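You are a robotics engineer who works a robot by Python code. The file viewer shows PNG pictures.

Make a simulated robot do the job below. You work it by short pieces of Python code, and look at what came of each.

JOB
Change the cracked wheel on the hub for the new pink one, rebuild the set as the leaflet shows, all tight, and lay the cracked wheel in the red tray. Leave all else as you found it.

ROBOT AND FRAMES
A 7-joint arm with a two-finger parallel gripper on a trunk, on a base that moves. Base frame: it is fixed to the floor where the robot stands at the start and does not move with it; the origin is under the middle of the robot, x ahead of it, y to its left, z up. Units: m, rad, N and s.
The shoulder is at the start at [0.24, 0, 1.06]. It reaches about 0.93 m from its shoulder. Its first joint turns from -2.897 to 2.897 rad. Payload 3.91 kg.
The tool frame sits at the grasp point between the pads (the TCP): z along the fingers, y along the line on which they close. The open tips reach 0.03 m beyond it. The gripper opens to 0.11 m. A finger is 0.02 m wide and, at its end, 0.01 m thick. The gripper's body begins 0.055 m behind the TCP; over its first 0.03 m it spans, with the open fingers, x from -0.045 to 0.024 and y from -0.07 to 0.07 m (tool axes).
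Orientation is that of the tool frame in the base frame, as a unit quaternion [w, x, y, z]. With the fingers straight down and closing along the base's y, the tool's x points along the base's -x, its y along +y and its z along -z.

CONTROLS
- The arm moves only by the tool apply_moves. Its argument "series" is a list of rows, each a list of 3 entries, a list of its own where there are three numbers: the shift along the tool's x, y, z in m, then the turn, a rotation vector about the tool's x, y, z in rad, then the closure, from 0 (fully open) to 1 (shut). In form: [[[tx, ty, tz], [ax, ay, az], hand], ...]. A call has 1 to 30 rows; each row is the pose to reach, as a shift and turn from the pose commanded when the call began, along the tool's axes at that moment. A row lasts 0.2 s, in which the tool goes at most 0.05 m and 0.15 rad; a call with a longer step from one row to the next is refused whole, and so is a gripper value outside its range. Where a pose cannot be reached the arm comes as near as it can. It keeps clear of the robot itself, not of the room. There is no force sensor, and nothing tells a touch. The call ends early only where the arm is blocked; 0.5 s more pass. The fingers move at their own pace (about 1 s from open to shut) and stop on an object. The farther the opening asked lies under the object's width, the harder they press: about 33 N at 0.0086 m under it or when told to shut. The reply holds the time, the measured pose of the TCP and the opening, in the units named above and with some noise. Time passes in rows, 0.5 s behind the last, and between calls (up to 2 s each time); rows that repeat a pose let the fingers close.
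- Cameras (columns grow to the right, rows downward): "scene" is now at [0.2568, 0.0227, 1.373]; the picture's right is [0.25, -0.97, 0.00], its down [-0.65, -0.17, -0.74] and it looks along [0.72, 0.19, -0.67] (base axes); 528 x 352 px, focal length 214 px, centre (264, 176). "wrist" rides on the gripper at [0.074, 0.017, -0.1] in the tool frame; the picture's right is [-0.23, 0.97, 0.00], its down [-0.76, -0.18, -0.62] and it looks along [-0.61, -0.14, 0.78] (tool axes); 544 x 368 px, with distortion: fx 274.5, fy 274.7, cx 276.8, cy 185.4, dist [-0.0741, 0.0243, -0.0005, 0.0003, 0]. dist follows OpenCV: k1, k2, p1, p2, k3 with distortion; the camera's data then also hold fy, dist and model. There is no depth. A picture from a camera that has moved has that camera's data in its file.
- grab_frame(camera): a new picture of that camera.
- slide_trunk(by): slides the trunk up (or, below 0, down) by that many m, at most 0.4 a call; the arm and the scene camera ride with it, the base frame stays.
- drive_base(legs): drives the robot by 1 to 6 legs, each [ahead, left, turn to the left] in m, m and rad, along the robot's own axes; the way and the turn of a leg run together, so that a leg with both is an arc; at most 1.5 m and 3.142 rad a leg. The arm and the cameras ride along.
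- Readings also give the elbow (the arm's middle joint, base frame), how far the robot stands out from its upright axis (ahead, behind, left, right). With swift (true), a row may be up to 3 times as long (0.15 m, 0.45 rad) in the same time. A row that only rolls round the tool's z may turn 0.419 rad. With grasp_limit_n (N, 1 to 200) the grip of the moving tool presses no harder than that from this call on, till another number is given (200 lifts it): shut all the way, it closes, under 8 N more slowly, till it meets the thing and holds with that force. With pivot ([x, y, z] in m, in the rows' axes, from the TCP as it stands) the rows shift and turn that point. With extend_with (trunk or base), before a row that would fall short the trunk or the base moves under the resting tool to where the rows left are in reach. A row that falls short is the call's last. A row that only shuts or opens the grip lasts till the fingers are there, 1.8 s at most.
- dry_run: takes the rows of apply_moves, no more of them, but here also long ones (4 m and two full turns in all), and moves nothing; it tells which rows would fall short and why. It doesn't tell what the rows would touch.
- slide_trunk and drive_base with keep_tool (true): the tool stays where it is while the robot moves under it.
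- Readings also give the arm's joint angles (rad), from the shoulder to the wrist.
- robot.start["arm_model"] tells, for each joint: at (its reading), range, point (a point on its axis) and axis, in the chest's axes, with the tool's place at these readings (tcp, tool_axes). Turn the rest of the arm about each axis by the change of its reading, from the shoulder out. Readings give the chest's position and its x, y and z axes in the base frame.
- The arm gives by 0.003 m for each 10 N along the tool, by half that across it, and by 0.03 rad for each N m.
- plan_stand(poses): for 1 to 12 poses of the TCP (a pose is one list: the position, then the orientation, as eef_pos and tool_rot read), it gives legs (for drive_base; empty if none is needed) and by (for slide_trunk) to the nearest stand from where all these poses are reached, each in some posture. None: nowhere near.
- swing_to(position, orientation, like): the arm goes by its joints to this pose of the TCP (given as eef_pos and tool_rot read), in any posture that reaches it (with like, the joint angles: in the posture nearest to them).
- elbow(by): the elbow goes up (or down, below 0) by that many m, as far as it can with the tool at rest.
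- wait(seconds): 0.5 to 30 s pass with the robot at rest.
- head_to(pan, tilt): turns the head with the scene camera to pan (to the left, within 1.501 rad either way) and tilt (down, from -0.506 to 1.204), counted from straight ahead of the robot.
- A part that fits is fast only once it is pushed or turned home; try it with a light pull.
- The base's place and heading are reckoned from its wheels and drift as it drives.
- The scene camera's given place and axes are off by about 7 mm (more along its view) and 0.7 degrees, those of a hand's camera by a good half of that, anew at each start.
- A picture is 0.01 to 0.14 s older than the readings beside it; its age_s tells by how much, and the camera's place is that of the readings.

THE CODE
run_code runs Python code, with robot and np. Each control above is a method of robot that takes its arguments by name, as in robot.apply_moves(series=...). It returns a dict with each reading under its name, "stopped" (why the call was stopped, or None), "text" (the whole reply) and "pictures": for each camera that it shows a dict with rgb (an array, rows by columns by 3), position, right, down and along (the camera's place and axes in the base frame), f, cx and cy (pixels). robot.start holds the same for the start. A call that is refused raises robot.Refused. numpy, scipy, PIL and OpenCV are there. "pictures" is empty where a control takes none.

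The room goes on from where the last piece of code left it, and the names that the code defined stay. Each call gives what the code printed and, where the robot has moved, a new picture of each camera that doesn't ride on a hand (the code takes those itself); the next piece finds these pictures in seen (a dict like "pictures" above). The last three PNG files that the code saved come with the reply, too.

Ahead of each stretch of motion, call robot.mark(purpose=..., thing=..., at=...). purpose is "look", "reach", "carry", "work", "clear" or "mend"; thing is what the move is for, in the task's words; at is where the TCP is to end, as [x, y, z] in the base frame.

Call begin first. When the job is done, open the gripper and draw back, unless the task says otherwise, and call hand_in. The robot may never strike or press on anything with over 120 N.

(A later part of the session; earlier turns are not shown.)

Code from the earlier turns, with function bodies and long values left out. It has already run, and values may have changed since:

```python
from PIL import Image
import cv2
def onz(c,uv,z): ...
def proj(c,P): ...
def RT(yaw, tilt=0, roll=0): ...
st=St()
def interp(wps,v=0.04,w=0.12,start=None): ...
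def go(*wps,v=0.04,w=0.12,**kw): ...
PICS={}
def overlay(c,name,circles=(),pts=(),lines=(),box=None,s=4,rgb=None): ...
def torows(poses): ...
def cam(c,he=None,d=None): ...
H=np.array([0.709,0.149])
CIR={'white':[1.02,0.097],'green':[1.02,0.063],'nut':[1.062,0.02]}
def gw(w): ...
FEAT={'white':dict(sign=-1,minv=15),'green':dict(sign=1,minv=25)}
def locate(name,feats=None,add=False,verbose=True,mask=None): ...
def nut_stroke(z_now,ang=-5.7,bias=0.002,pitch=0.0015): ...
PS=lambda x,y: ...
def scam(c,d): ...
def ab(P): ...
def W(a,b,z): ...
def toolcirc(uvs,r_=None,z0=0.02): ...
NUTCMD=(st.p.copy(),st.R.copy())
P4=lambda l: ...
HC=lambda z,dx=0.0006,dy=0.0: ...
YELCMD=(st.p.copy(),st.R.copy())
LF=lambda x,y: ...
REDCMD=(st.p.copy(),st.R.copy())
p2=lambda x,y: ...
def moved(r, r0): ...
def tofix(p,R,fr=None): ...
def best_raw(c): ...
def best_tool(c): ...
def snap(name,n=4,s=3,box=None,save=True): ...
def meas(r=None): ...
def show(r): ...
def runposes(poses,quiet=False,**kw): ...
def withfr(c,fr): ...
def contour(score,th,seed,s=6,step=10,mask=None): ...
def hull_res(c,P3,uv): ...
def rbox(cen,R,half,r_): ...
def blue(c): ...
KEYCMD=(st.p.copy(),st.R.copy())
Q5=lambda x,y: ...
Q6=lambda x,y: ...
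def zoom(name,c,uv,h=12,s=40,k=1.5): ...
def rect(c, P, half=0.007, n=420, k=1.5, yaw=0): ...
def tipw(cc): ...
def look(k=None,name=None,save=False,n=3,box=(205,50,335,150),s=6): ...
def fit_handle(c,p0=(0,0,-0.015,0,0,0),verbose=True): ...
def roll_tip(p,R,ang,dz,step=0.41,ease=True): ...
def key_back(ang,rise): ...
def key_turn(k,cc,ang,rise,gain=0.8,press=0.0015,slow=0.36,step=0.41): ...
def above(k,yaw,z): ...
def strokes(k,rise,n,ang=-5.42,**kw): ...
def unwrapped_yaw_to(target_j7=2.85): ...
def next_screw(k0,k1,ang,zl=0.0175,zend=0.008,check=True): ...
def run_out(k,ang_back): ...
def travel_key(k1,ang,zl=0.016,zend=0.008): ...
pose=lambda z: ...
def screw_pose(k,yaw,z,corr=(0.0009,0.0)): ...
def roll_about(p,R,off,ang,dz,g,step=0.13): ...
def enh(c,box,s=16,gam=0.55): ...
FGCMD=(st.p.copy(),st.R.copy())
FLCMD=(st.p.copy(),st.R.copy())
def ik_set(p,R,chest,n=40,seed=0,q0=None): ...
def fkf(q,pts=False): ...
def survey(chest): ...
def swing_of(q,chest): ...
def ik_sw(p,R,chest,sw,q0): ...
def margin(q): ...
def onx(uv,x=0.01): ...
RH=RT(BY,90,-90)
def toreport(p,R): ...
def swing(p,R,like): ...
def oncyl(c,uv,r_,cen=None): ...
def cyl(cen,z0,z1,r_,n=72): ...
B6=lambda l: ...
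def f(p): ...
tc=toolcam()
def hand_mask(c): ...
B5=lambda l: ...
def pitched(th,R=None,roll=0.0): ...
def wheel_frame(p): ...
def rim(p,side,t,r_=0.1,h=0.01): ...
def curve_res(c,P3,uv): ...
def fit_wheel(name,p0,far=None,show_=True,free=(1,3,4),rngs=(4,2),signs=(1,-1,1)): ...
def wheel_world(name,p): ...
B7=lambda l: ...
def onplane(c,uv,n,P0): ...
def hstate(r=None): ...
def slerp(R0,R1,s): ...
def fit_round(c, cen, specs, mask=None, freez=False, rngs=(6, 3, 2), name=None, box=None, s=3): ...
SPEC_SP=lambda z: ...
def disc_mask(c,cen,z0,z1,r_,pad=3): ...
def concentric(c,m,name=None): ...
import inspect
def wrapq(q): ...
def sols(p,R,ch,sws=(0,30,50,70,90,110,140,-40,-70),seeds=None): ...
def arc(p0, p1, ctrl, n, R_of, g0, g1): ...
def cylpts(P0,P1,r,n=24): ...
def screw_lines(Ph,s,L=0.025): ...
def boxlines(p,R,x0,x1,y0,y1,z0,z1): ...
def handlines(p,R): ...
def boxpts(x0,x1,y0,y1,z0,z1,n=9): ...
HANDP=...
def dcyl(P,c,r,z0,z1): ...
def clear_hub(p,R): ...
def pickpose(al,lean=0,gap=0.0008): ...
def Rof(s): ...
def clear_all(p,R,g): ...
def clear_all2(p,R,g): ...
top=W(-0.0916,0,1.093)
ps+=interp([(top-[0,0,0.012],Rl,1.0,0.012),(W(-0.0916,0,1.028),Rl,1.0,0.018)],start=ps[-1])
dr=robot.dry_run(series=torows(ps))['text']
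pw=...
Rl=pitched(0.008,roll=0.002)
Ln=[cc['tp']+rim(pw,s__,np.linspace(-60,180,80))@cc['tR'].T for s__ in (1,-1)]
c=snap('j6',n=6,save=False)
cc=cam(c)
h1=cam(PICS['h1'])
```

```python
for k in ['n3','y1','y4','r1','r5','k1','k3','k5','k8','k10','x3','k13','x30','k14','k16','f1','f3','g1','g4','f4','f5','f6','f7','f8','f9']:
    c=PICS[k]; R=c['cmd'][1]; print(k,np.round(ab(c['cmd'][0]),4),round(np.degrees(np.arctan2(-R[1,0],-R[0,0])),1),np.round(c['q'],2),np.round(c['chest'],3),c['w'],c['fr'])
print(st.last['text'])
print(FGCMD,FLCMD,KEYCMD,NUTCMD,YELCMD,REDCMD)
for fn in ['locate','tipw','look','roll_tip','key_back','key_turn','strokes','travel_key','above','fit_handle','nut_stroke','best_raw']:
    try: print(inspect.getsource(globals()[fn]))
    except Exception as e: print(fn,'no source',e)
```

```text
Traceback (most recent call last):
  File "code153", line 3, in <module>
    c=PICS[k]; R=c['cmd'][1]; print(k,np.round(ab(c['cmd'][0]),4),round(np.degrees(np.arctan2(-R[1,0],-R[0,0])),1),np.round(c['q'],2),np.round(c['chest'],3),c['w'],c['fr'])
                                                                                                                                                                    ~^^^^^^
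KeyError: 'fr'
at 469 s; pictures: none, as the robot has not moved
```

```python
for k in ['n3','y1','y4','r1','r5','k1','k3','k5','k8','k10','x3','k13','x30','k14','k16','f1','f3','g1','g4','f4','f5','f6','f7','f8','f9']:
    c=PICS[k]; R=c['cmd'][1]; print(k,np.round(ab(c['cmd'][0]),4),round(np.degrees(np.arctan2(-R[1,0],-R[0,0])),1),np.round(c['q'],2),np.round(c['chest'],3),c.get('w'),c.get('fr'))
print(st.last['text'])
print(FGCMD[0],FLCMD[0],KEYCMD[0],NUTCMD[0],YELCMD[0],REDCMD[0])
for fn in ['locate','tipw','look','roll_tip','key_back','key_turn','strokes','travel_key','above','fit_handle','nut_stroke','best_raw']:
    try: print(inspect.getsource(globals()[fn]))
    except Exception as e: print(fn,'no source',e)
```

```text
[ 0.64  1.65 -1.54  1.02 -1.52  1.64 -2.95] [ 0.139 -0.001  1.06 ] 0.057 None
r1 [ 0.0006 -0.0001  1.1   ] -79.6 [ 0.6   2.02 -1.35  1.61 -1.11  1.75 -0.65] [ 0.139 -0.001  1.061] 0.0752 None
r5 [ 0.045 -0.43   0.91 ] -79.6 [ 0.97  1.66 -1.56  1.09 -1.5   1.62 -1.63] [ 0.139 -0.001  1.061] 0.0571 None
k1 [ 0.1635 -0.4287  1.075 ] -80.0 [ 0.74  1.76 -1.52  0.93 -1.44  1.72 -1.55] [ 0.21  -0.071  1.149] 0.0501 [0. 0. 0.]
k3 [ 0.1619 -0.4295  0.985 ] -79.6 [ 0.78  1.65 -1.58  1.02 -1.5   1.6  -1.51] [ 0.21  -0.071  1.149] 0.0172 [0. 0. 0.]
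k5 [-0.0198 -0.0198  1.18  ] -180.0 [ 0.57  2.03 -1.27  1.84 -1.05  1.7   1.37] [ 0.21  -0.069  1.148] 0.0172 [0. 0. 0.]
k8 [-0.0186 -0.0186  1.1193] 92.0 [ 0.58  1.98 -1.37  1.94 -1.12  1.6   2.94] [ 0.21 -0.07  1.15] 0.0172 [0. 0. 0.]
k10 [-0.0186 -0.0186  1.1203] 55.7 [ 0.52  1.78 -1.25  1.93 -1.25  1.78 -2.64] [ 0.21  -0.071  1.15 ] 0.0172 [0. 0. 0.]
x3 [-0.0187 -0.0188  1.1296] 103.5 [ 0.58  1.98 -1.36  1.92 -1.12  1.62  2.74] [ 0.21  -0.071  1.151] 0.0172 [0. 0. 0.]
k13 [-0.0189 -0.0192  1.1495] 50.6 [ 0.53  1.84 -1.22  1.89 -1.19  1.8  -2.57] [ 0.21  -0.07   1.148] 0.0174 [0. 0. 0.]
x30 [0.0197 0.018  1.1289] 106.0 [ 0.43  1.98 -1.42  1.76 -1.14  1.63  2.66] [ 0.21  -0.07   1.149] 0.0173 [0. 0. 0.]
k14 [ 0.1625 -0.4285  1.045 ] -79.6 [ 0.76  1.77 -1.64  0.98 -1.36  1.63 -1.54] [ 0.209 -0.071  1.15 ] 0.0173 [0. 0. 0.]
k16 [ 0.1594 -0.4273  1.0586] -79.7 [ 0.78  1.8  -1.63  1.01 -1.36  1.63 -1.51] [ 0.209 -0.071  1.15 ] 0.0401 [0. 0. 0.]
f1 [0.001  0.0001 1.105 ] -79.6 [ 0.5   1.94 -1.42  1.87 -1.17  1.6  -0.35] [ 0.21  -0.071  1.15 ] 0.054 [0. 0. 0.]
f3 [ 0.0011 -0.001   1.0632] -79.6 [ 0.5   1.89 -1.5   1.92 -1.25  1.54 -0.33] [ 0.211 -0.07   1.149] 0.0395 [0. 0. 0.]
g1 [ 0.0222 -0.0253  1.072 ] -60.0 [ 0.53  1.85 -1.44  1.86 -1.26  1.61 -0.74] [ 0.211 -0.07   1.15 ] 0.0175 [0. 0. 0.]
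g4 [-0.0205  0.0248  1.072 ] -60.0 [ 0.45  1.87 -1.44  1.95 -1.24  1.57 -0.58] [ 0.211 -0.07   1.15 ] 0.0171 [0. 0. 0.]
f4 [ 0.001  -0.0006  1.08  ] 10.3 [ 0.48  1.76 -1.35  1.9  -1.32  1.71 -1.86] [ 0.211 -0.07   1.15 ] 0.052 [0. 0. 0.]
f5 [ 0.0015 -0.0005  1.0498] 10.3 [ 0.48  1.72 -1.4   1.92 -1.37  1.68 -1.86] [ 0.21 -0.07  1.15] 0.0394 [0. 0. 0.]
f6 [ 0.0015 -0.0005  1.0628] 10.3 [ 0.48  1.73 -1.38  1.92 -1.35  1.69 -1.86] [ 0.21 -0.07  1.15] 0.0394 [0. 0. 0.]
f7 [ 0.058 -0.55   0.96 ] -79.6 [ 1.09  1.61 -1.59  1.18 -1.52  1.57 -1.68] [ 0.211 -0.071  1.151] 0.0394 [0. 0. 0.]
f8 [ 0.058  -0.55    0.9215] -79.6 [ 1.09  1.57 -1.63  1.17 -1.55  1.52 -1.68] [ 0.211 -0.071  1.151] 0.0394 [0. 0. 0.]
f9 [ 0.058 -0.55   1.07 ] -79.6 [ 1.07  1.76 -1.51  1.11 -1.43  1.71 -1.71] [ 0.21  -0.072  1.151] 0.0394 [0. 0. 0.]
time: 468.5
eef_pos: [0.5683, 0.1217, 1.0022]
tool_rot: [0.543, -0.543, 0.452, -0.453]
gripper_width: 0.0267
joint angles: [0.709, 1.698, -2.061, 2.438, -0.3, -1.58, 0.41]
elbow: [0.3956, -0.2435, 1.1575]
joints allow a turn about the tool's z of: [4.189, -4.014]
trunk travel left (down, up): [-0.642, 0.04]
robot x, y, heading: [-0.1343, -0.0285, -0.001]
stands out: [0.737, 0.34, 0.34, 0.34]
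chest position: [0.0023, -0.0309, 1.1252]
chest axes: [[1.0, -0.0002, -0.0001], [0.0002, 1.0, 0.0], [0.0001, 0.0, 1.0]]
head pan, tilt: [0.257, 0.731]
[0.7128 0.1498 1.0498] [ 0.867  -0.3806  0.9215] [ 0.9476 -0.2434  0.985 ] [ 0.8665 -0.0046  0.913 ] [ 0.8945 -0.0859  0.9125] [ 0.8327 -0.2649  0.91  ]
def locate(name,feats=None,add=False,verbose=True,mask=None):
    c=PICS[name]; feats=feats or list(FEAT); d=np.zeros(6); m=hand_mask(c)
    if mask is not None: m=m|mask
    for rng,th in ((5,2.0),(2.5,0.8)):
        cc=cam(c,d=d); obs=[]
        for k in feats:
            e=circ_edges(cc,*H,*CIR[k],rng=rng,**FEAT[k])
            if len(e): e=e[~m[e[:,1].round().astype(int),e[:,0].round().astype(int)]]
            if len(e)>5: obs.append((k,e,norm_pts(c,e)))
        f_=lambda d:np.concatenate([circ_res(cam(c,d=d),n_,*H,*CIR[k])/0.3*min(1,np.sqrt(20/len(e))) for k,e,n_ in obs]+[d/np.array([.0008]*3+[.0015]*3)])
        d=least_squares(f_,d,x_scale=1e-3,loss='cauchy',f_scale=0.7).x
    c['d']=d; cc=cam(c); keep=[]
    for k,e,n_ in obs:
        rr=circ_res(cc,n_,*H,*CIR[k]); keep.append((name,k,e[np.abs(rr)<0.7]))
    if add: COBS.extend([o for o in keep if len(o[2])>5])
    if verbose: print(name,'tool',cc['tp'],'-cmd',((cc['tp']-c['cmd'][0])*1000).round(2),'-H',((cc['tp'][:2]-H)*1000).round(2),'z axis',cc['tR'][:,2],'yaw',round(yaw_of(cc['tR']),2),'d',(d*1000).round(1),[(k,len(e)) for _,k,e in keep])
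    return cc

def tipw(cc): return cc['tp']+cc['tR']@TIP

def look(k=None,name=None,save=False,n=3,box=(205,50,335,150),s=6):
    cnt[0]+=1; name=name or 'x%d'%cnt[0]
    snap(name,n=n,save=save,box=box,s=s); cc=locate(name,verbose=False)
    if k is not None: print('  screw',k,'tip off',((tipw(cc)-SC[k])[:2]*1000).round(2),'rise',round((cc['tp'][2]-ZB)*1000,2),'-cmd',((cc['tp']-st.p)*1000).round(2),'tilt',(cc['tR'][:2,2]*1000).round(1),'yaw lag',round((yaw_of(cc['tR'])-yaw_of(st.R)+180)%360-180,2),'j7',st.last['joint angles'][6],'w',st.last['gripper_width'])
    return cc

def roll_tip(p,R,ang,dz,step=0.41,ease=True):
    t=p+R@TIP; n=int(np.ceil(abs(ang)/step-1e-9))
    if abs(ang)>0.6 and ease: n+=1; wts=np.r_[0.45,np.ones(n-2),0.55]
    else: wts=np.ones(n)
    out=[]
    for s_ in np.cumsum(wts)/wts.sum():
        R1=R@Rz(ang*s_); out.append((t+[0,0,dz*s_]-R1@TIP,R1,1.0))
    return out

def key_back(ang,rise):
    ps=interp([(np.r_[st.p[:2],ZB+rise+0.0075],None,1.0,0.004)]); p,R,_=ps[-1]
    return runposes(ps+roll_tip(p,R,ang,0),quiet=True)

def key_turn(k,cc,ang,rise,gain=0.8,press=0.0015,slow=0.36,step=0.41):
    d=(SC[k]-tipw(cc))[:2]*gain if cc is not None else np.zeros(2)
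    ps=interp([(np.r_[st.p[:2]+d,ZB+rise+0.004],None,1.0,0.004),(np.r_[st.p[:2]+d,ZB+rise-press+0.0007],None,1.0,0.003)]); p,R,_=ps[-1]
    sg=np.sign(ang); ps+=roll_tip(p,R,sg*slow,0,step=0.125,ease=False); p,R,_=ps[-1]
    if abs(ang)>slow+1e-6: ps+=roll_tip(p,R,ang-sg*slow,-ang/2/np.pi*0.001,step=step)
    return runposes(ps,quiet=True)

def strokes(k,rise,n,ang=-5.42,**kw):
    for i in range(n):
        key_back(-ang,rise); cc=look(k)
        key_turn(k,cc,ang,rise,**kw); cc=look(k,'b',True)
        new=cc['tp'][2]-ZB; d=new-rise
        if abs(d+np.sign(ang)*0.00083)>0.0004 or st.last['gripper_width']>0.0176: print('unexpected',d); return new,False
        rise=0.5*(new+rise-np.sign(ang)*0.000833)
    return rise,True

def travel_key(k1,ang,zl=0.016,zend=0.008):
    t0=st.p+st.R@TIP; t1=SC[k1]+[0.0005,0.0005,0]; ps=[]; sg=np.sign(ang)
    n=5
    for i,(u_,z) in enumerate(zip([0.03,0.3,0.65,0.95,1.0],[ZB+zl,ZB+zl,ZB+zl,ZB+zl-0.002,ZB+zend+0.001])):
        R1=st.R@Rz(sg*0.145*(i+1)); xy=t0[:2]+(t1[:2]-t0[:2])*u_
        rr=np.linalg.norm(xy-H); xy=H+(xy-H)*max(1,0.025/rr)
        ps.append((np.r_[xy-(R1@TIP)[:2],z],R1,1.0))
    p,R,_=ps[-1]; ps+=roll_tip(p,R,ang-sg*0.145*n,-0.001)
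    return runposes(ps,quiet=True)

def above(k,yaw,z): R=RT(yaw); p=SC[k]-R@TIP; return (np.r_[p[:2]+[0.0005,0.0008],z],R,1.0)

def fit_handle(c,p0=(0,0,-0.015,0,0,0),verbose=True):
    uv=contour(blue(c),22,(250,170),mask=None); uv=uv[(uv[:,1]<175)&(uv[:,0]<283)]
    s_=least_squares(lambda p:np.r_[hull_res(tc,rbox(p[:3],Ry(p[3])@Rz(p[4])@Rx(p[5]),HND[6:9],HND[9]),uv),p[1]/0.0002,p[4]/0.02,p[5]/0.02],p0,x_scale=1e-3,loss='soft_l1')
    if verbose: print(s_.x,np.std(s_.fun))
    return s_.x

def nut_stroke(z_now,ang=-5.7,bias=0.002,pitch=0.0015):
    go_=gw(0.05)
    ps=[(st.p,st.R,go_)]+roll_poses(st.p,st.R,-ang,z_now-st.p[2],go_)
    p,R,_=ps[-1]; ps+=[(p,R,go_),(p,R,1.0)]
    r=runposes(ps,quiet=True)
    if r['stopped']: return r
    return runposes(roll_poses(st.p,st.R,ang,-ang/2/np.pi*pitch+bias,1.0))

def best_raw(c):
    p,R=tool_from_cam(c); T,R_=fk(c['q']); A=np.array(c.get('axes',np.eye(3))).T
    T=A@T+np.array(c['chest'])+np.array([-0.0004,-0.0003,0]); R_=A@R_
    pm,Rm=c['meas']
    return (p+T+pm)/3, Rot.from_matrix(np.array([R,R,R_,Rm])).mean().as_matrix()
at 469 s; pictures: none, as the robot has not moved
```

```python
FC=np.array([0.8692,-0.3803])
DRV=np.array([0.208,-0.04])
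pre=np.r_[FC-DRV,1.04]
RF=RT(100.35)
n=16
ps=arc(st.p,pre,[W(-0.165,-0.08,1.03),W(-0.15,-0.35,1.06)],n,lambda s:slerp(RH,RF,s),st.g,gw(0.054))
def clear_stack(p,R,g):
    w=(1-g)*0.055
    P=p+np.vstack([HANDP,boxpts(-0.01,0.01,-w-0.012,w+0.012,-0.055,0.03,5)])@R.T
    return np.round(1000*np.array([dcyl(P,H,0.1,0.955,1.012),dcyl(P,H,0.012,1,1.064),P[:,2].min()-0.91]))
print(np.min([clear_stack(*x) for x in ps],0))
dr=robot.dry_run(series=torows(ps))['text']; print(dr)
if 'every row' in dr:
    robot.mark(purpose='reach',thing='black flange with its four screws',at=np.r_[FC,0.9195].tolist())
    r=runposes(ps); print(r['chest position'],r['elbow'])
```

```text
[ 22. 108.  49.]
every row is in reach
t 472.8 pos [ 0.6619 -0.3423  1.0409] err_mm [ 0.7 -2.   0.9] rot err [-0.     0.003  0.003] w 0.0535 stop None q [1.059, 1.854, -1.684, 1.091, 1.873, -1.604, -1.735]
[0.0018, -0.0296, 1.1258] [0.3013, -0.3141, 1.2232]
at 473 s; pictures: scene
```

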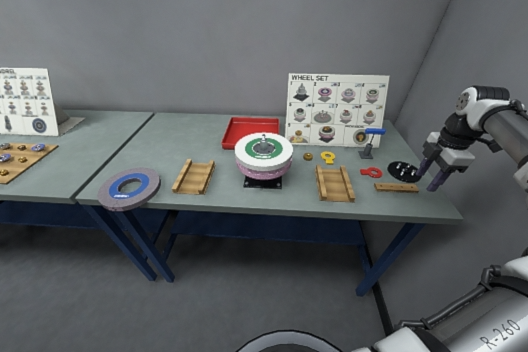

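```python
ch0=np.array(st.last['chest position']); pm0,Rm0=meas()
r=robot.drive_base(legs=[[0.208,-0.04,0]]); print(r['text'])
ch1=np.array(r['chest position']); dch=ch1-ch0; print(dch)
A1=np.array(r['chest axes']); print(A1)
st.last=r; st.p=st.p+dch; show(r)
c=snap('m1',n=6,s=2); cc=cam(c)
```

```text
time: 474.8
eef_pos: [0.8704, -0.3857, 1.0397]
tool_rot: [0.001, 0.769, -0.64, -0.001]
gripper_width: 0.0535
joint angles: [1.059, 1.854, -1.684, 1.091, 1.873, -1.604, -1.735]
elbow: [0.5088, -0.3559, 1.221]
trunk travel left (down, up): [-0.641, 0.041]
robot x, y, heading: [0.073, -0.0714, 0.001]
stands out: [0.86, 0.34, 0.34, 0.414]
chest position: [0.2112, -0.0729, 1.1268]
chest axes: [[1.0, -0.0012, -0.0003], [0.0012, 1.0, 0.0002], [0.0003, -0.0002, 1.0]]
head pan, tilt: [0.257, 0.731]
[ 0.2094 -0.0433  0.001 ]
[[ 1.     -0.0012 -0.0003]
 [ 0.0012  1.      0.0002]
 [ 0.0003 -0.0002  1.    ]]
t 474.8 pos [ 0.8702 -0.3842  1.0397] err_mm [-0.4 -0.6 -1.3] rot err [-0.     0.003  0.002] w 0.0535 stop None q [1.059, 1.854, -1.684, 1.091, 1.873, -1.604, -1.735]
at 475 s; pictures: scene, m1.png
```

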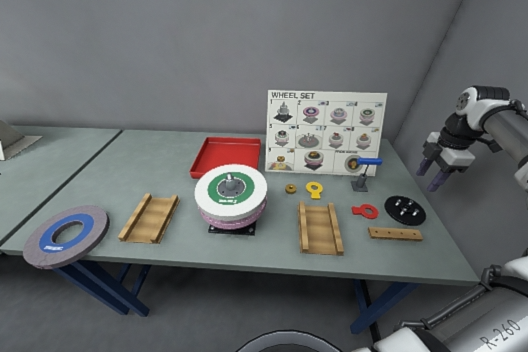

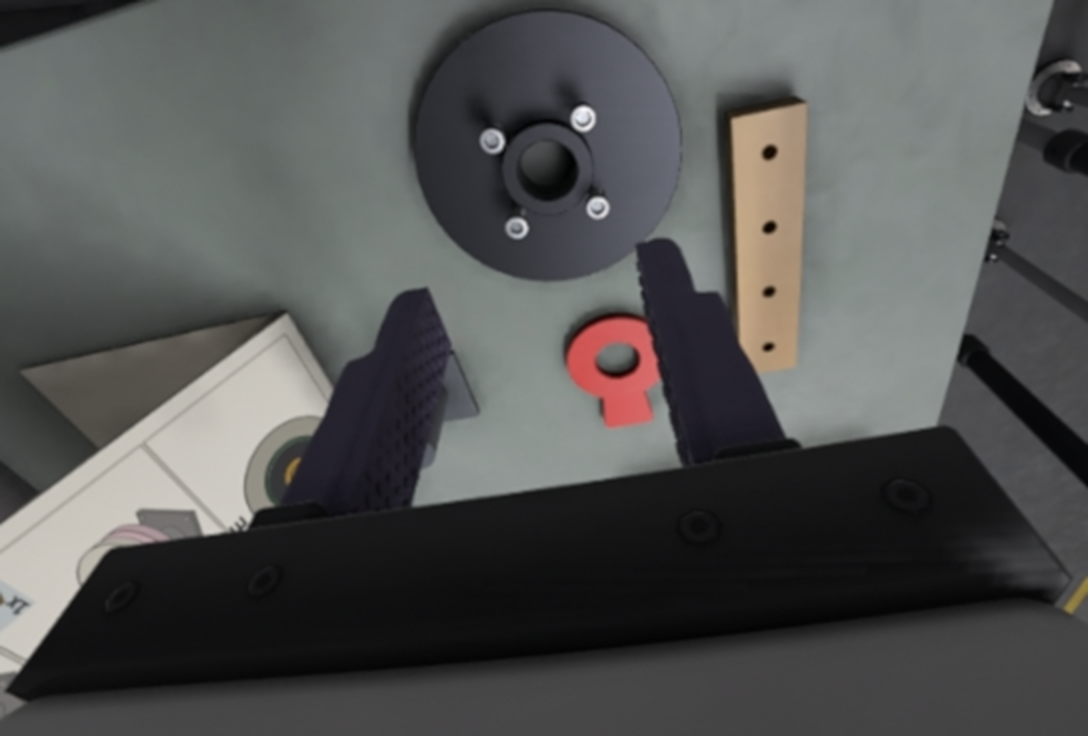

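```python
st.p[2]-=dch[2]
def blobs(c,Ps_,rad=7,th=None):
    g=c['rgb'].astype(float).mean(2); out=[]
    for uv in proj(c,Ps_):
        for it in range(4):
            u,v=uv; yy,xx=np.mgrid[0:g.shape[0],0:g.shape[1]]; m=(xx-u)**2+(yy-v)**2<rad**2
            lo=np.percentile(g[m],10); hi=np.percentile(g[m],95); w=np.clip((g-lo)/(0.45*(hi-lo)),0,1)*m; w[w<0.3]=0
            uv=np.array([(w*xx).sum(),(w*yy).sum()])/w.sum()
        out.append(uv)
    return np.array(out)
angs=np.radians([145.5,55.5,235.5,325.5])
P4=np.c_[FC[0]+0.027*np.cos(angs),FC[1]+0.027*np.sin(angs),np.full(4,0.907)]
uv=blobs(cc,P4,9); Q=np.array([onz(cc,x,0.9068) for x in uv]); cen=Q.mean(0); print(cen,np.linalg.norm((Q-cen)[:,:2],axis=1),np.degrees(np.arctan2((Q-cen)[:,1],(Q-cen)[:,0]))%360)
cf,_=fit_round(cc,FC,[(0.889,0.06,dict(minv=8),(0,360))],hand_mask(c),name='t.png',box=(190,0,360,160),s=6)
```

```text
[ 0.8685 -0.3805  0.9068] [0.0268 0.0274 0.0278 0.0275] [144.8841  56.3218 234.8189 325.8653]
centre [ 0.8692 -0.38  ] dz -0.0 dr [-0.03] n [86] med 0.11
at 475 s; pictures: t.png
```

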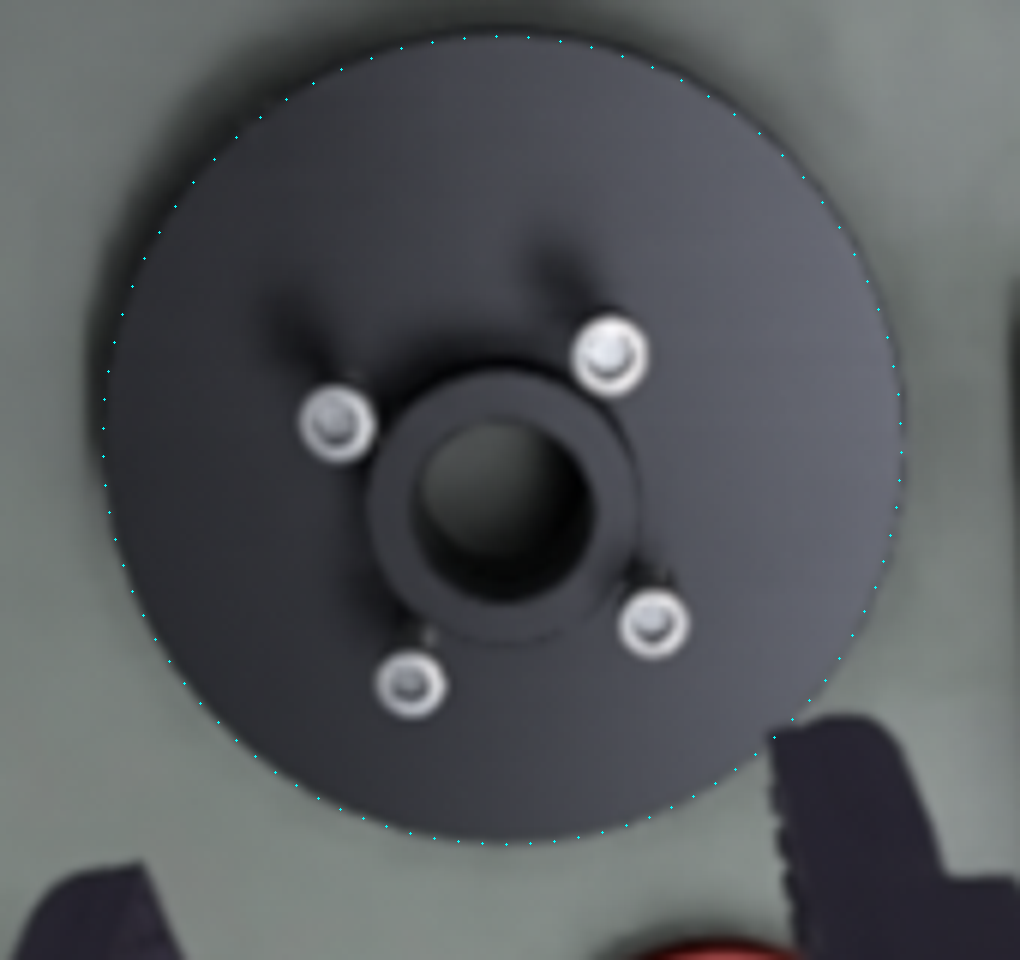

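```python
r=go((np.r_[cf,0.955],RF,gw(0.053),0.025))
c=snap('m2',n=6,save=False); cc=cam(c)
cf2,_=fit_round(cc,cf,[(0.889,0.06,dict(minv=8),(0,360))],hand_mask(c),name='t.png',box=(150,0,400,240),s=4)
print('tool - flange',np.round(1000*(cc['tp'][:2]-cf2),2))
pF=np.r_[st.p[:2]+(cf2-cc['tp'][:2]),0.9203]
r=go((pF+[0,0,0.006],RF,gw(0.052),0.016),(pF,RF,gw(0.05),0.006))
c=snap('m3',n=6,s=2); cc=cam(c)
cf3,_=fit_round(cc,cf,[(0.889,0.06,dict(minv=8),(0,360))],hand_mask(c))
print('tool - flange',np.round(1000*(cc['tp'][:2]-cf3),2),cc['tp'][2])
```

```text
t 476.7 pos [ 0.8665 -0.3804  0.956 ] err_mm [-2.7 -0.4  1. ] rot err [-0.     0.003  0.003] w 0.0535 stop None q [1.084, 1.738, -1.731, 1.173, 1.787, -1.489, -1.688]
centre [ 0.8682 -0.3795] dz 0.0 dr [0.21] n [69] med 0.12
tool - flange [-0.56 -0.39]
t 477.7 pos [ 0.8692 -0.3802  0.9218] err_mm [-0.6 -0.6  1.5] rot err [-0.     0.003  0.003] w 0.0497 stop None q [1.079, 1.702, -1.772, 1.173, 1.772, -1.438, -1.686]
centre [ 0.8683 -0.3798] dz 0.0 dr [0.2] n [64] med 0.1
tool - flange [ 0.33 -0.57] 0.9207833639224635
at 478 s; pictures: scene, t.png, m3.png
```

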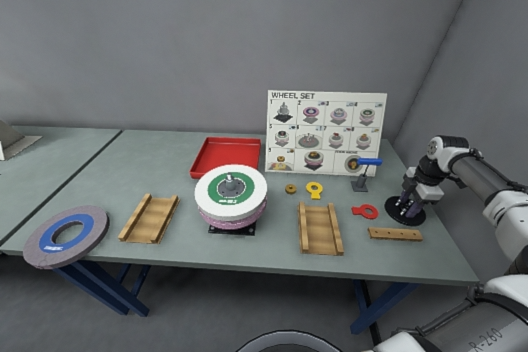

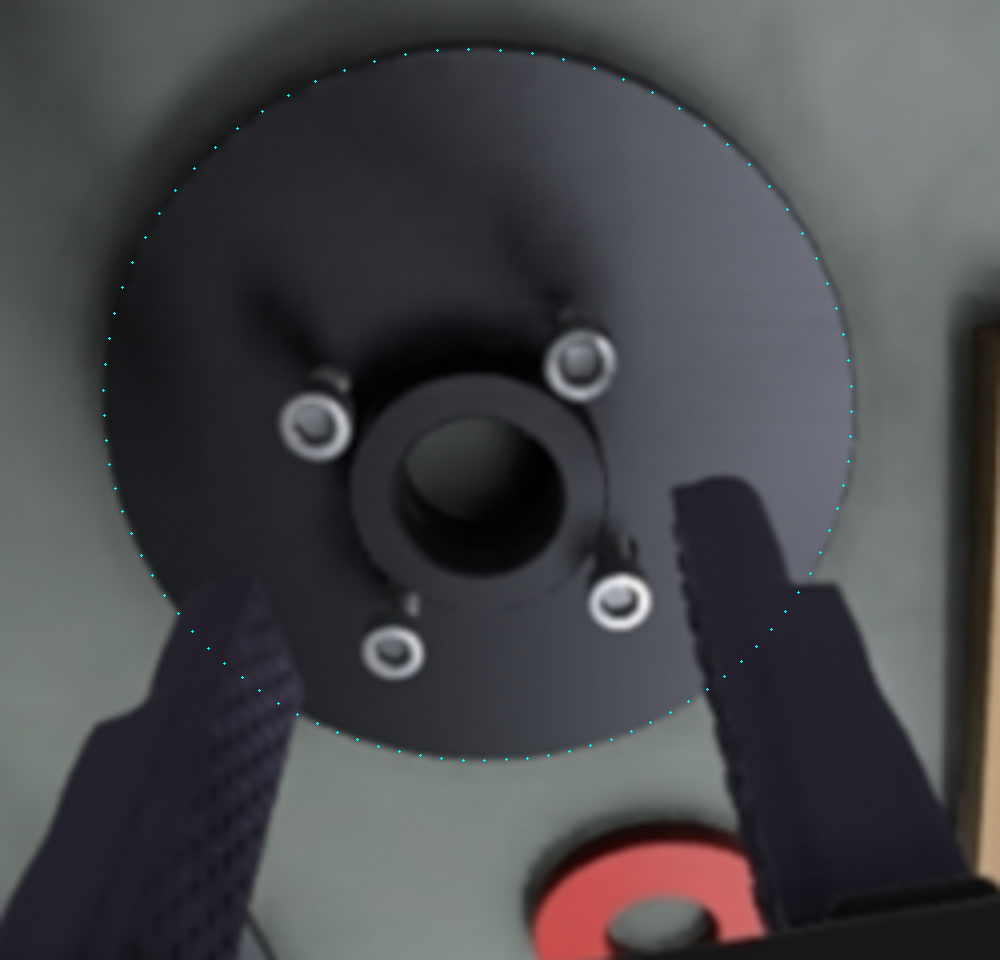

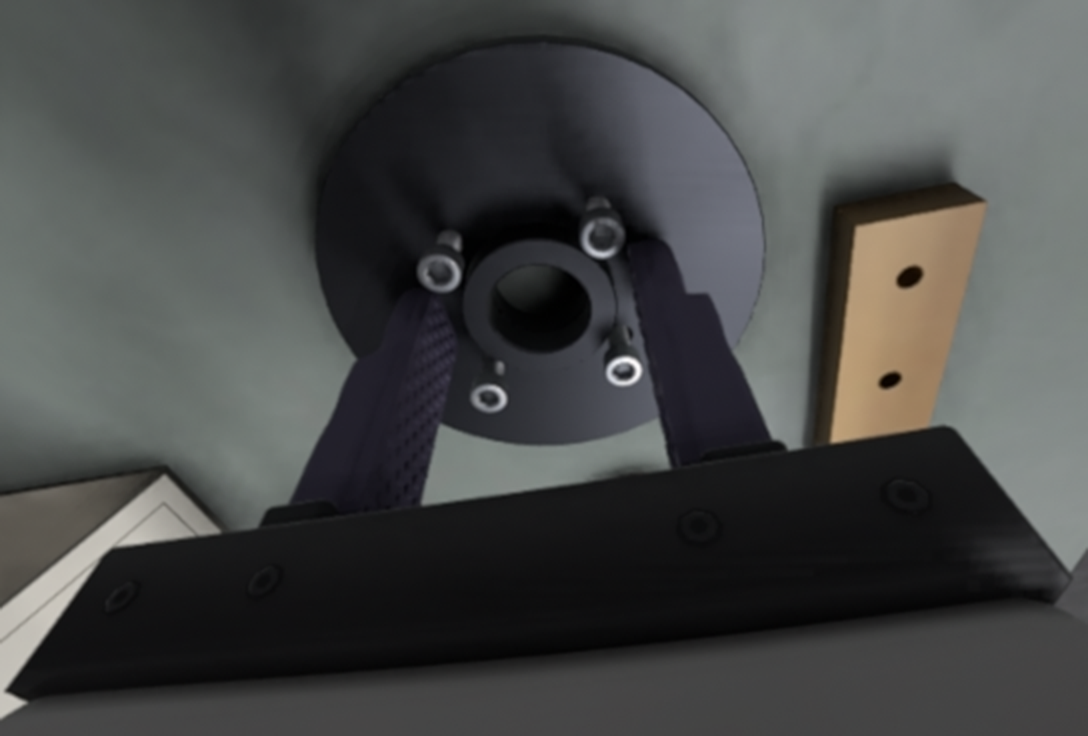

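```python
r=runposes([(pF,RF,gw(0.044)),(pF,RF,1.0)])
robot.mark(purpose='carry',thing='black flange with its four screws',at=HC(1.0515).tolist())
r=go((pF+[0,0,0.014],RF,1.0,0.005),(pF+[0,0,0.035],RF,1.0,0.012))
c=snap('m4',n=6,s=2); cc=cam(c)
```

```text
t 479.6 pos [ 0.8688 -0.3804  0.922 ] err_mm [-1.  -0.8  1.7] rot err [-0.     0.003  0.002] w 0.0394 stop None q [1.079, 1.702, -1.772, 1.175, 1.772, -1.438, -1.686]
t 481.8 pos [ 0.8687 -0.3788  0.9561] err_mm [-1.1  0.8  0.8] rot err [0.001 0.002 0.003] w 0.0394 stop None q [1.086, 1.747, -1.74, 1.18, 1.799, -1.485, -1.686]
at 482 s; pictures: scene, m4.png
```

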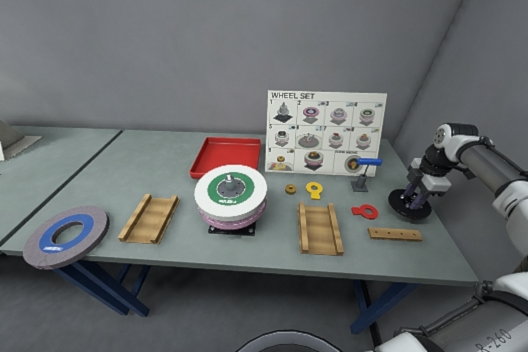

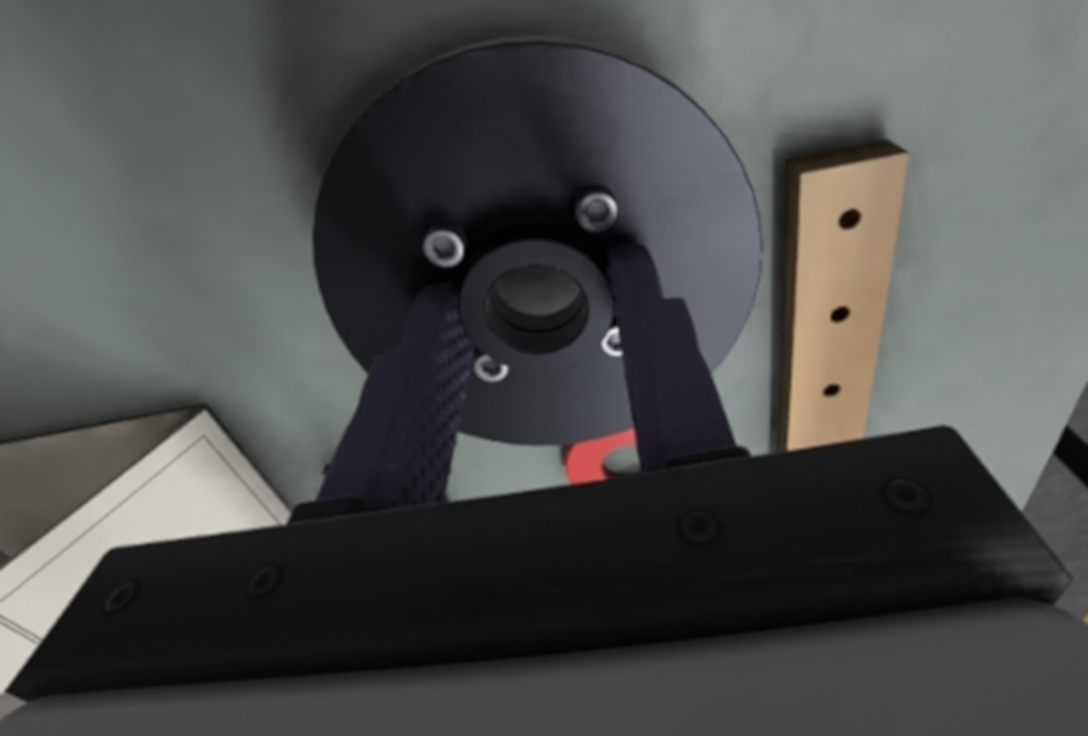

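```python
def inhand_flange(name):
    t=dict(tc); t['rgb']=PICS[name]['rgb']
    # use a flipped frame so that z is up: (x,-y,-z)
    Fm=np.diag([1,-1,-1.]); t2=dict(t)
    for k in ('position','right','down','along'): t2[k]=Fm@np.array(t[k])
    cen,dz=fit_round(t2,(0,0),[(-0.0318,0.06,dict(minv=8),(0,360))],hand_mask(PICS[name]),freez=True)
    a4=np.radians([45,-45]); P=np.c_[cen[0]+0.027*np.cos(a4),cen[1]+0.027*np.sin(a4),np.full(2,-0.0253+dz)]
    uv=blobs(t2,P,13); Q=np.array([onz(t2,x,-0.0253+dz) for x in uv]); d=Q[0]-Q[1]
    print('screws',np.round(Q[:,:2]-cen,4),'turn',round(np.degrees(np.arctan2(d[1],d[0]))-90,2))
    return cen*[1,-1],dz
for k in ('f6','f7','m4'): FIN=inhand_flange(k)
RFH=RT(190.35)
top=HC(1.135)
n=18
ps=arc(st.p,top,[st.p+[-0.02,0.03,0.15],HC(1.16)+[0.05,-0.2,0],HC(1.15)+[0.005,-0.03,0]],n,lambda s:RT(100.35+90*min(1,s*n/(n-1))),1.0,1.0)
ps+=interp([(HC(1.122),RFH,1.0,0.013),(HC(1.098),RFH,1.0,0.012)],start=ps[-1])
print([np.round(ab(p),3).tolist() for p,R,g in ps])
dr=robot.dry_run(series=torows(ps))['text']; print(dr)
```

```text
centre [-0.0002  0.0002] dz 1.81 dr [0.] n [83] med 0.12
screws [[ 0.0172  0.0207]
 [ 0.0202 -0.0196]] turn 4.31
centre [-0.0001  0.0002] dz 2.03 dr [0.] n [82] med 0.15
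screws [[ 0.0174  0.0205]
 [ 0.0203 -0.0193]] turn 4.17
centre [ 0.0001 -0.    ] dz 1.01 dr [0.] n [72] med 0.26
screws [[ 0.0205  0.0185]
 [ 0.0219 -0.0212]] turn 2.01
[[0.057, -0.537, 0.987], [0.053, -0.517, 1.014], [0.049, -0.492, 1.037], [0.045, -0.464, 1.057], [0.041, -0.434, 1.073], [0.038, -0.403, 1.087], [0.034, -0.371, 1.099], [0.03, -0.338, 1.109], [0.027, -0.305, 1.118], [0.023, -0.272, 1.125], [0.02, -0.238, 1.131], [0.016, -0.204, 1.136], [0.013, -0.17, 1.14], [0.01, -0.136, 1.143], [0.007, -0.102, 1.144], [0.004, -0.068, 1.144], [0.002, -0.034, 1.142], [0.001, -0.0, 1.135], [0.001, -0.0, 1.122], [0.001, -0.0, 1.11], [0.001, -0.0, 1.098]]
every row is in reach
at 482 s; pictures: scene
```

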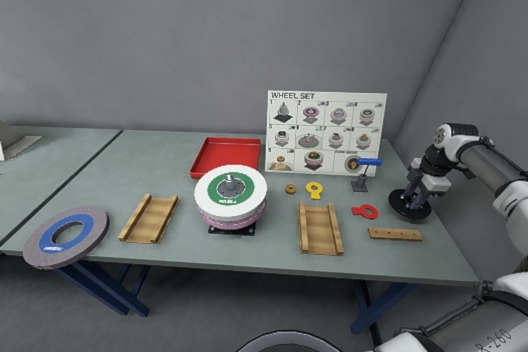

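```python
ims=[]
for k,dz in (('f7',0.002),('m4',0.001)):
    t=dict(tc); t['rgb']=(255*(PICS[k]['rgb']/255.)**0.6).astype(np.uint8)
    L=[]
    for a in (45,-45,135,-135):
        P=np.array([0.027*np.cos(np.radians(a)),0.027*np.sin(np.radians(a)),0.0253-dz]); L+=cylpts(P,P+[0,0,0.006],0.005)[:1]
    P=np.array([0,0,0.0218-dz]); L+=cylpts(P,P+[0,0,0.01],0.02,60)[:1]+cylpts(P,P+[0,0,0.01],0.013,60)[:1]
    overlay(t,'t.png',lines=L,box=(200,85,325,200),s=7); ims.append(np.array(Image.open('t.png')))
Image.fromarray(np.hstack(ims)).save('t.png')
```

```text
at 482 s; pictures: t.png
```

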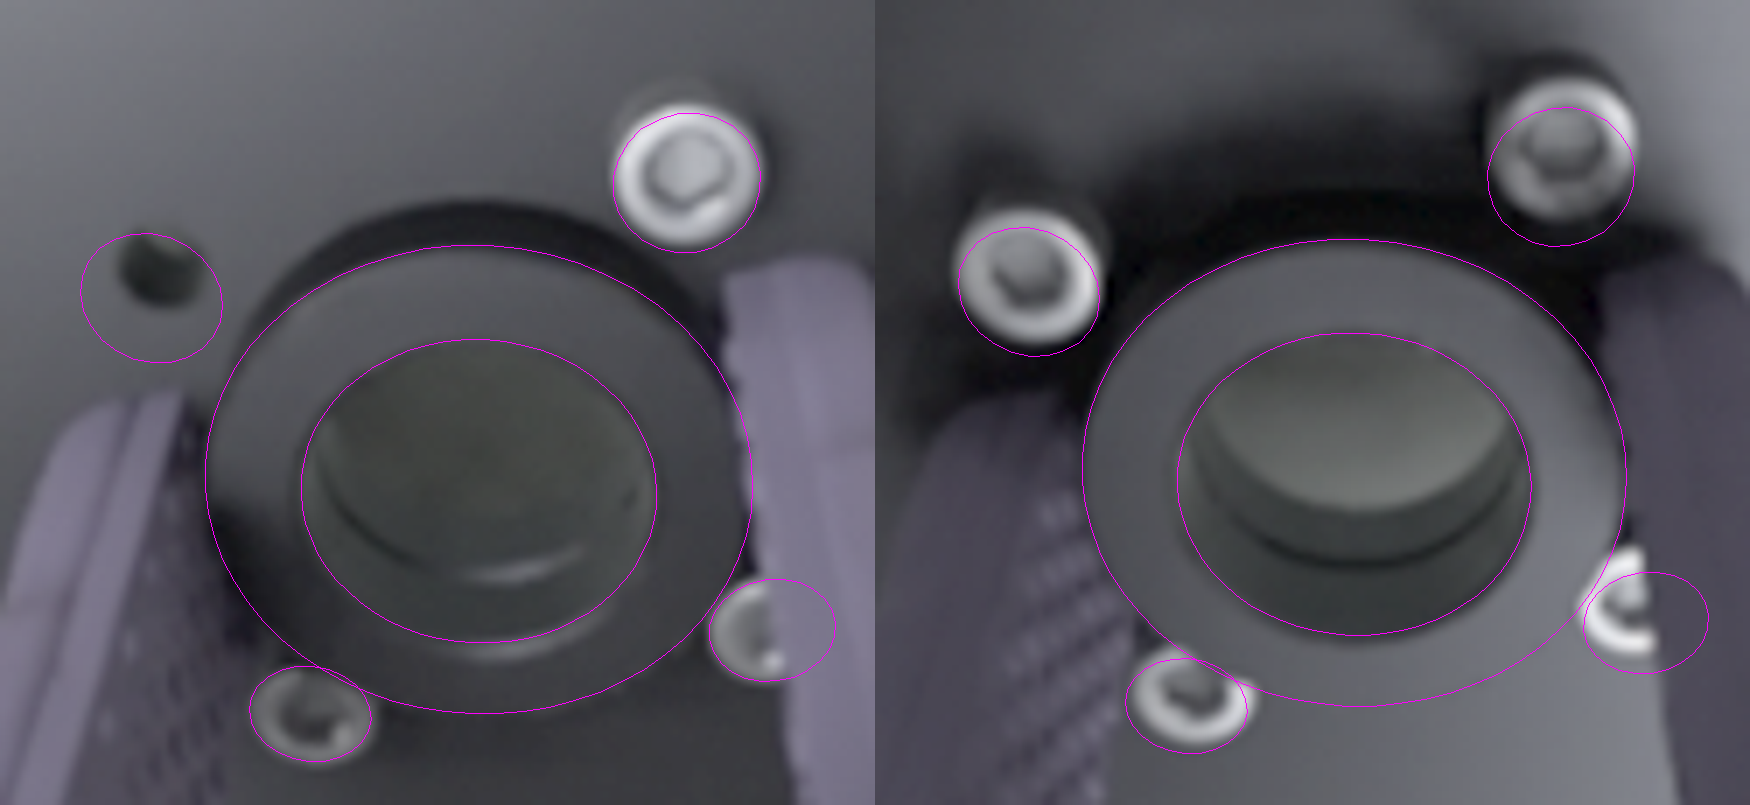

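```python
c=snap('m5',n=12,save=False)
def flip(name):
    t=dict(tc); t['rgb']=PICS[name]['rgb']; Fm=np.diag([1,-1,-1.])
    for k in ('position','right','down','along'): t[k]=Fm@np.array(t[k])
    return t
ims=[]
for k in ('m3','m5'):
    t=flip(k); t['rgb']=(255*(PICS[k]['rgb']/255.)**0.6).astype(np.uint8)
    cen,dz=fit_round(t,(0,0),[(-0.0318,0.06,dict(minv=6),(0,360))],hand_mask(PICS[k]),freez=True,rngs=(4,2,1.5))
    hh=0.0185 if k=='m3' else 0.006
    circ=[(*cen,-0.0318+dz,0.06),(*cen,-0.0218+dz,0.02),(*cen,-0.0218+dz,0.013)]+[(cen[0]+0.027*np.cos(a),cen[1]+0.027*np.sin(a),-0.0318+dz+hh,0.005) for a in np.radians([45,135,225,315])]
    overlay(t,'t_%s.png'%k,circles=circ,box=(150,10,390,230),s=5)
```

```text
centre [-0.0004 -0.0003] dz 0.39 dr [0.] n [69] med 0.13
centre [ 0.0001 -0.0001] dz 0.96 dr [0.] n [76] med 0.21
at 482 s; pictures: t_m3.png, t_m5.png
```

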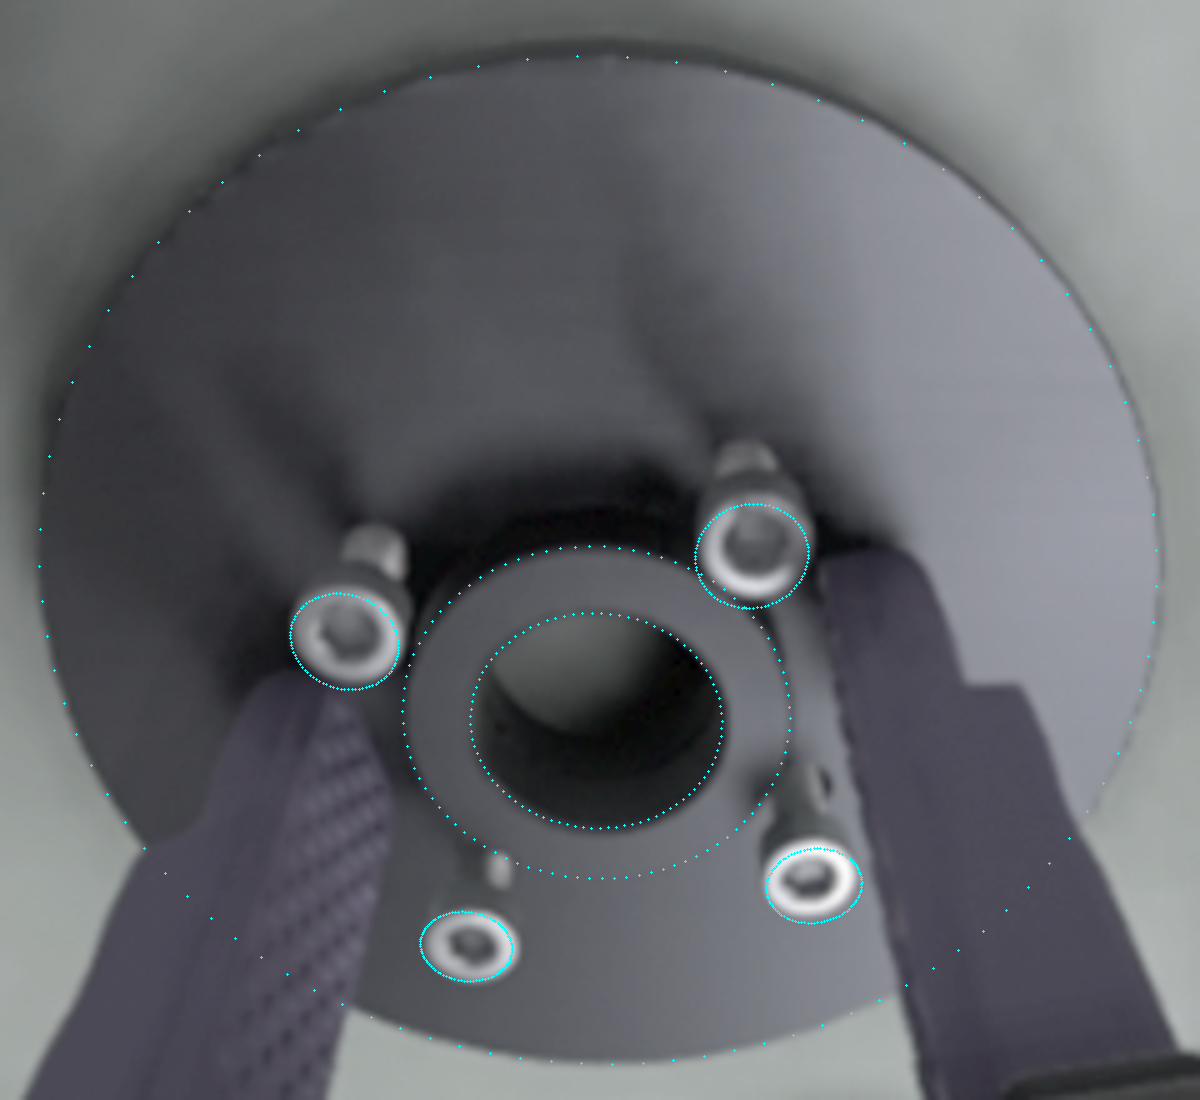

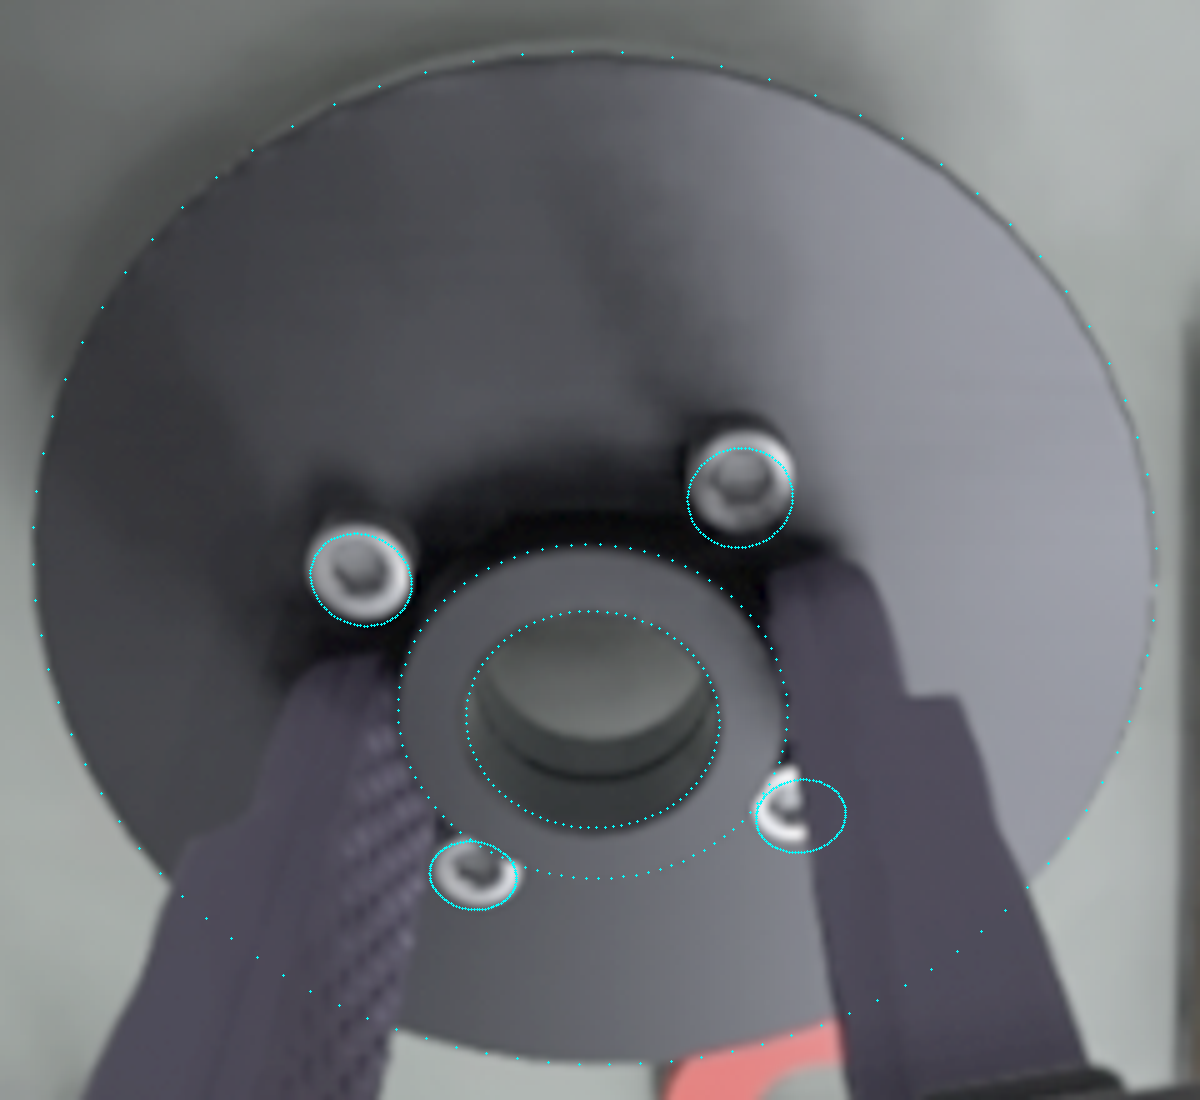

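```python
YF=189.7; RFH=RT(YF)
ps=arc(st.p,top,[st.p+[-0.02,0.03,0.15],HC(1.16)+[0.05,-0.2,0],HC(1.15)+[0.005,-0.03,0]],n,lambda s:RT(100.35+(YF-100.35)*min(1,s*n/(n-1))),1.0,1.0)
ps+=interp([(HC(1.122),RFH,1.0,0.013),(HC(1.098),RFH,1.0,0.012)],start=ps[-1])
r=runposes(ps)
c=snap('m6',n=8,s=2); cc=cam(c)
print(FEAT.keys(),CIR)
```

```text
t 486.3 pos [0.7079 0.1494 1.0975] err_mm [-3.9 -0.6 -0.5] rot err [-0.003  0.006  0.005] w 0.0394 stop None q [0.487, 1.916, -1.36, 1.854, 1.963, -1.669, -1.894]
dict_keys(['white', 'green']) {'white': [np.float64(1.0117021063725526), np.float64(0.10021192099849803)], 'green': [np.float64(1.0121076013050785), np.float64(0.06584745810623208)], 'nut': [np.float64(1.0621390899281158), np.float64(0.019736163496251236)]}
at 486 s; pictures: scene, m6.png
```

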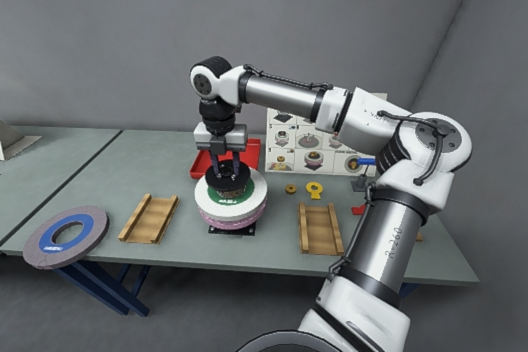

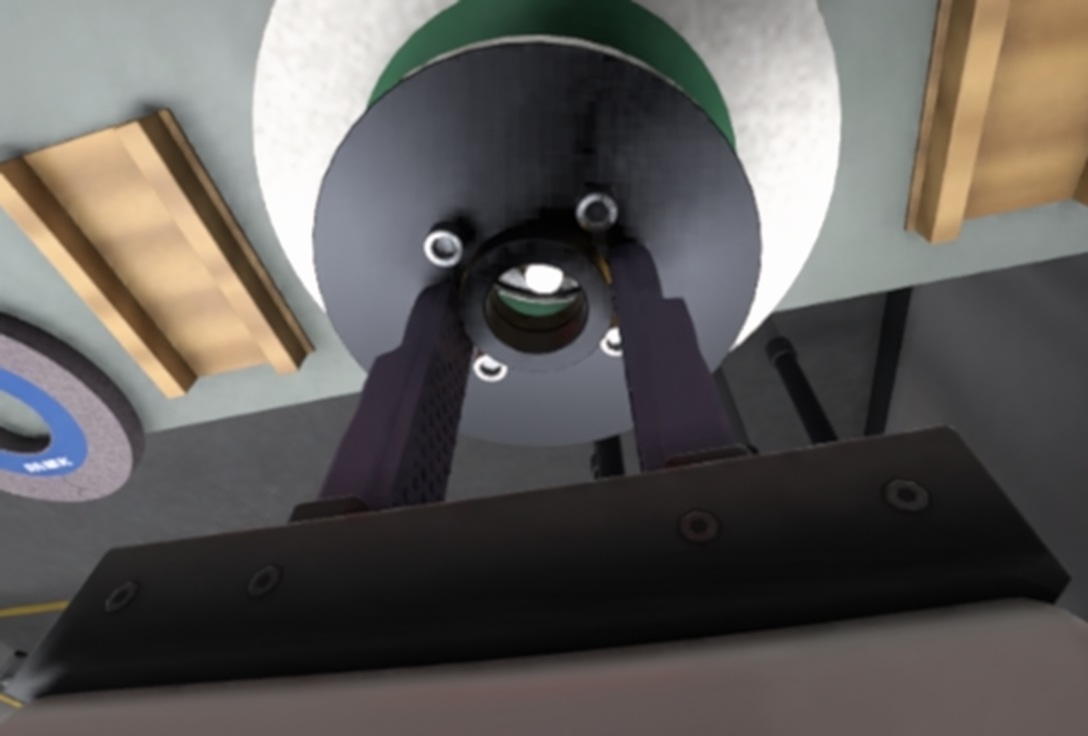

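```python
def flange_mask():
    m=np.zeros((368,544),np.uint8); P=np.vstack(cylpts(np.array([0,0,0.030]),np.array([0,0,0.042]),0.062,60))
    cv2.fillConvexPoly(m,cv2.convexHull(proj(tc,P).round().astype(np.int32)),1); return cv2.dilate(m,np.ones((5,5),np.uint8))>0
FM=flange_mask()
raw=cam(PICS['m6'],d=np.zeros(6))
cc=locate('m6',mask=FM)
overlay(cc,'t.png',circles=[(*H,*CIR['white']),(*H,*CIR['green']),(*H,1.064,0.005),(*H,1.0465,0.012)],box=(120,0,430,200),s=5)
print('raw tool',raw['tp'],'cmd',st.p)
```

```text
m6 tool [0.7077 0.1523 1.0984] -cmd [-4.11  2.32  0.37] -H [-3.51  2.32] z axis [ 0.0061 -0.0041 -1.    ] yaw -169.94 d [-1.2  3.   0.7 -1.2 -8.2  0. ] [('white', 40), ('green', 20)]
raw tool [0.7088 0.1493 1.0977] cmd [0.7118 0.15   1.098 ]
at 486 s; pictures: t.png
```

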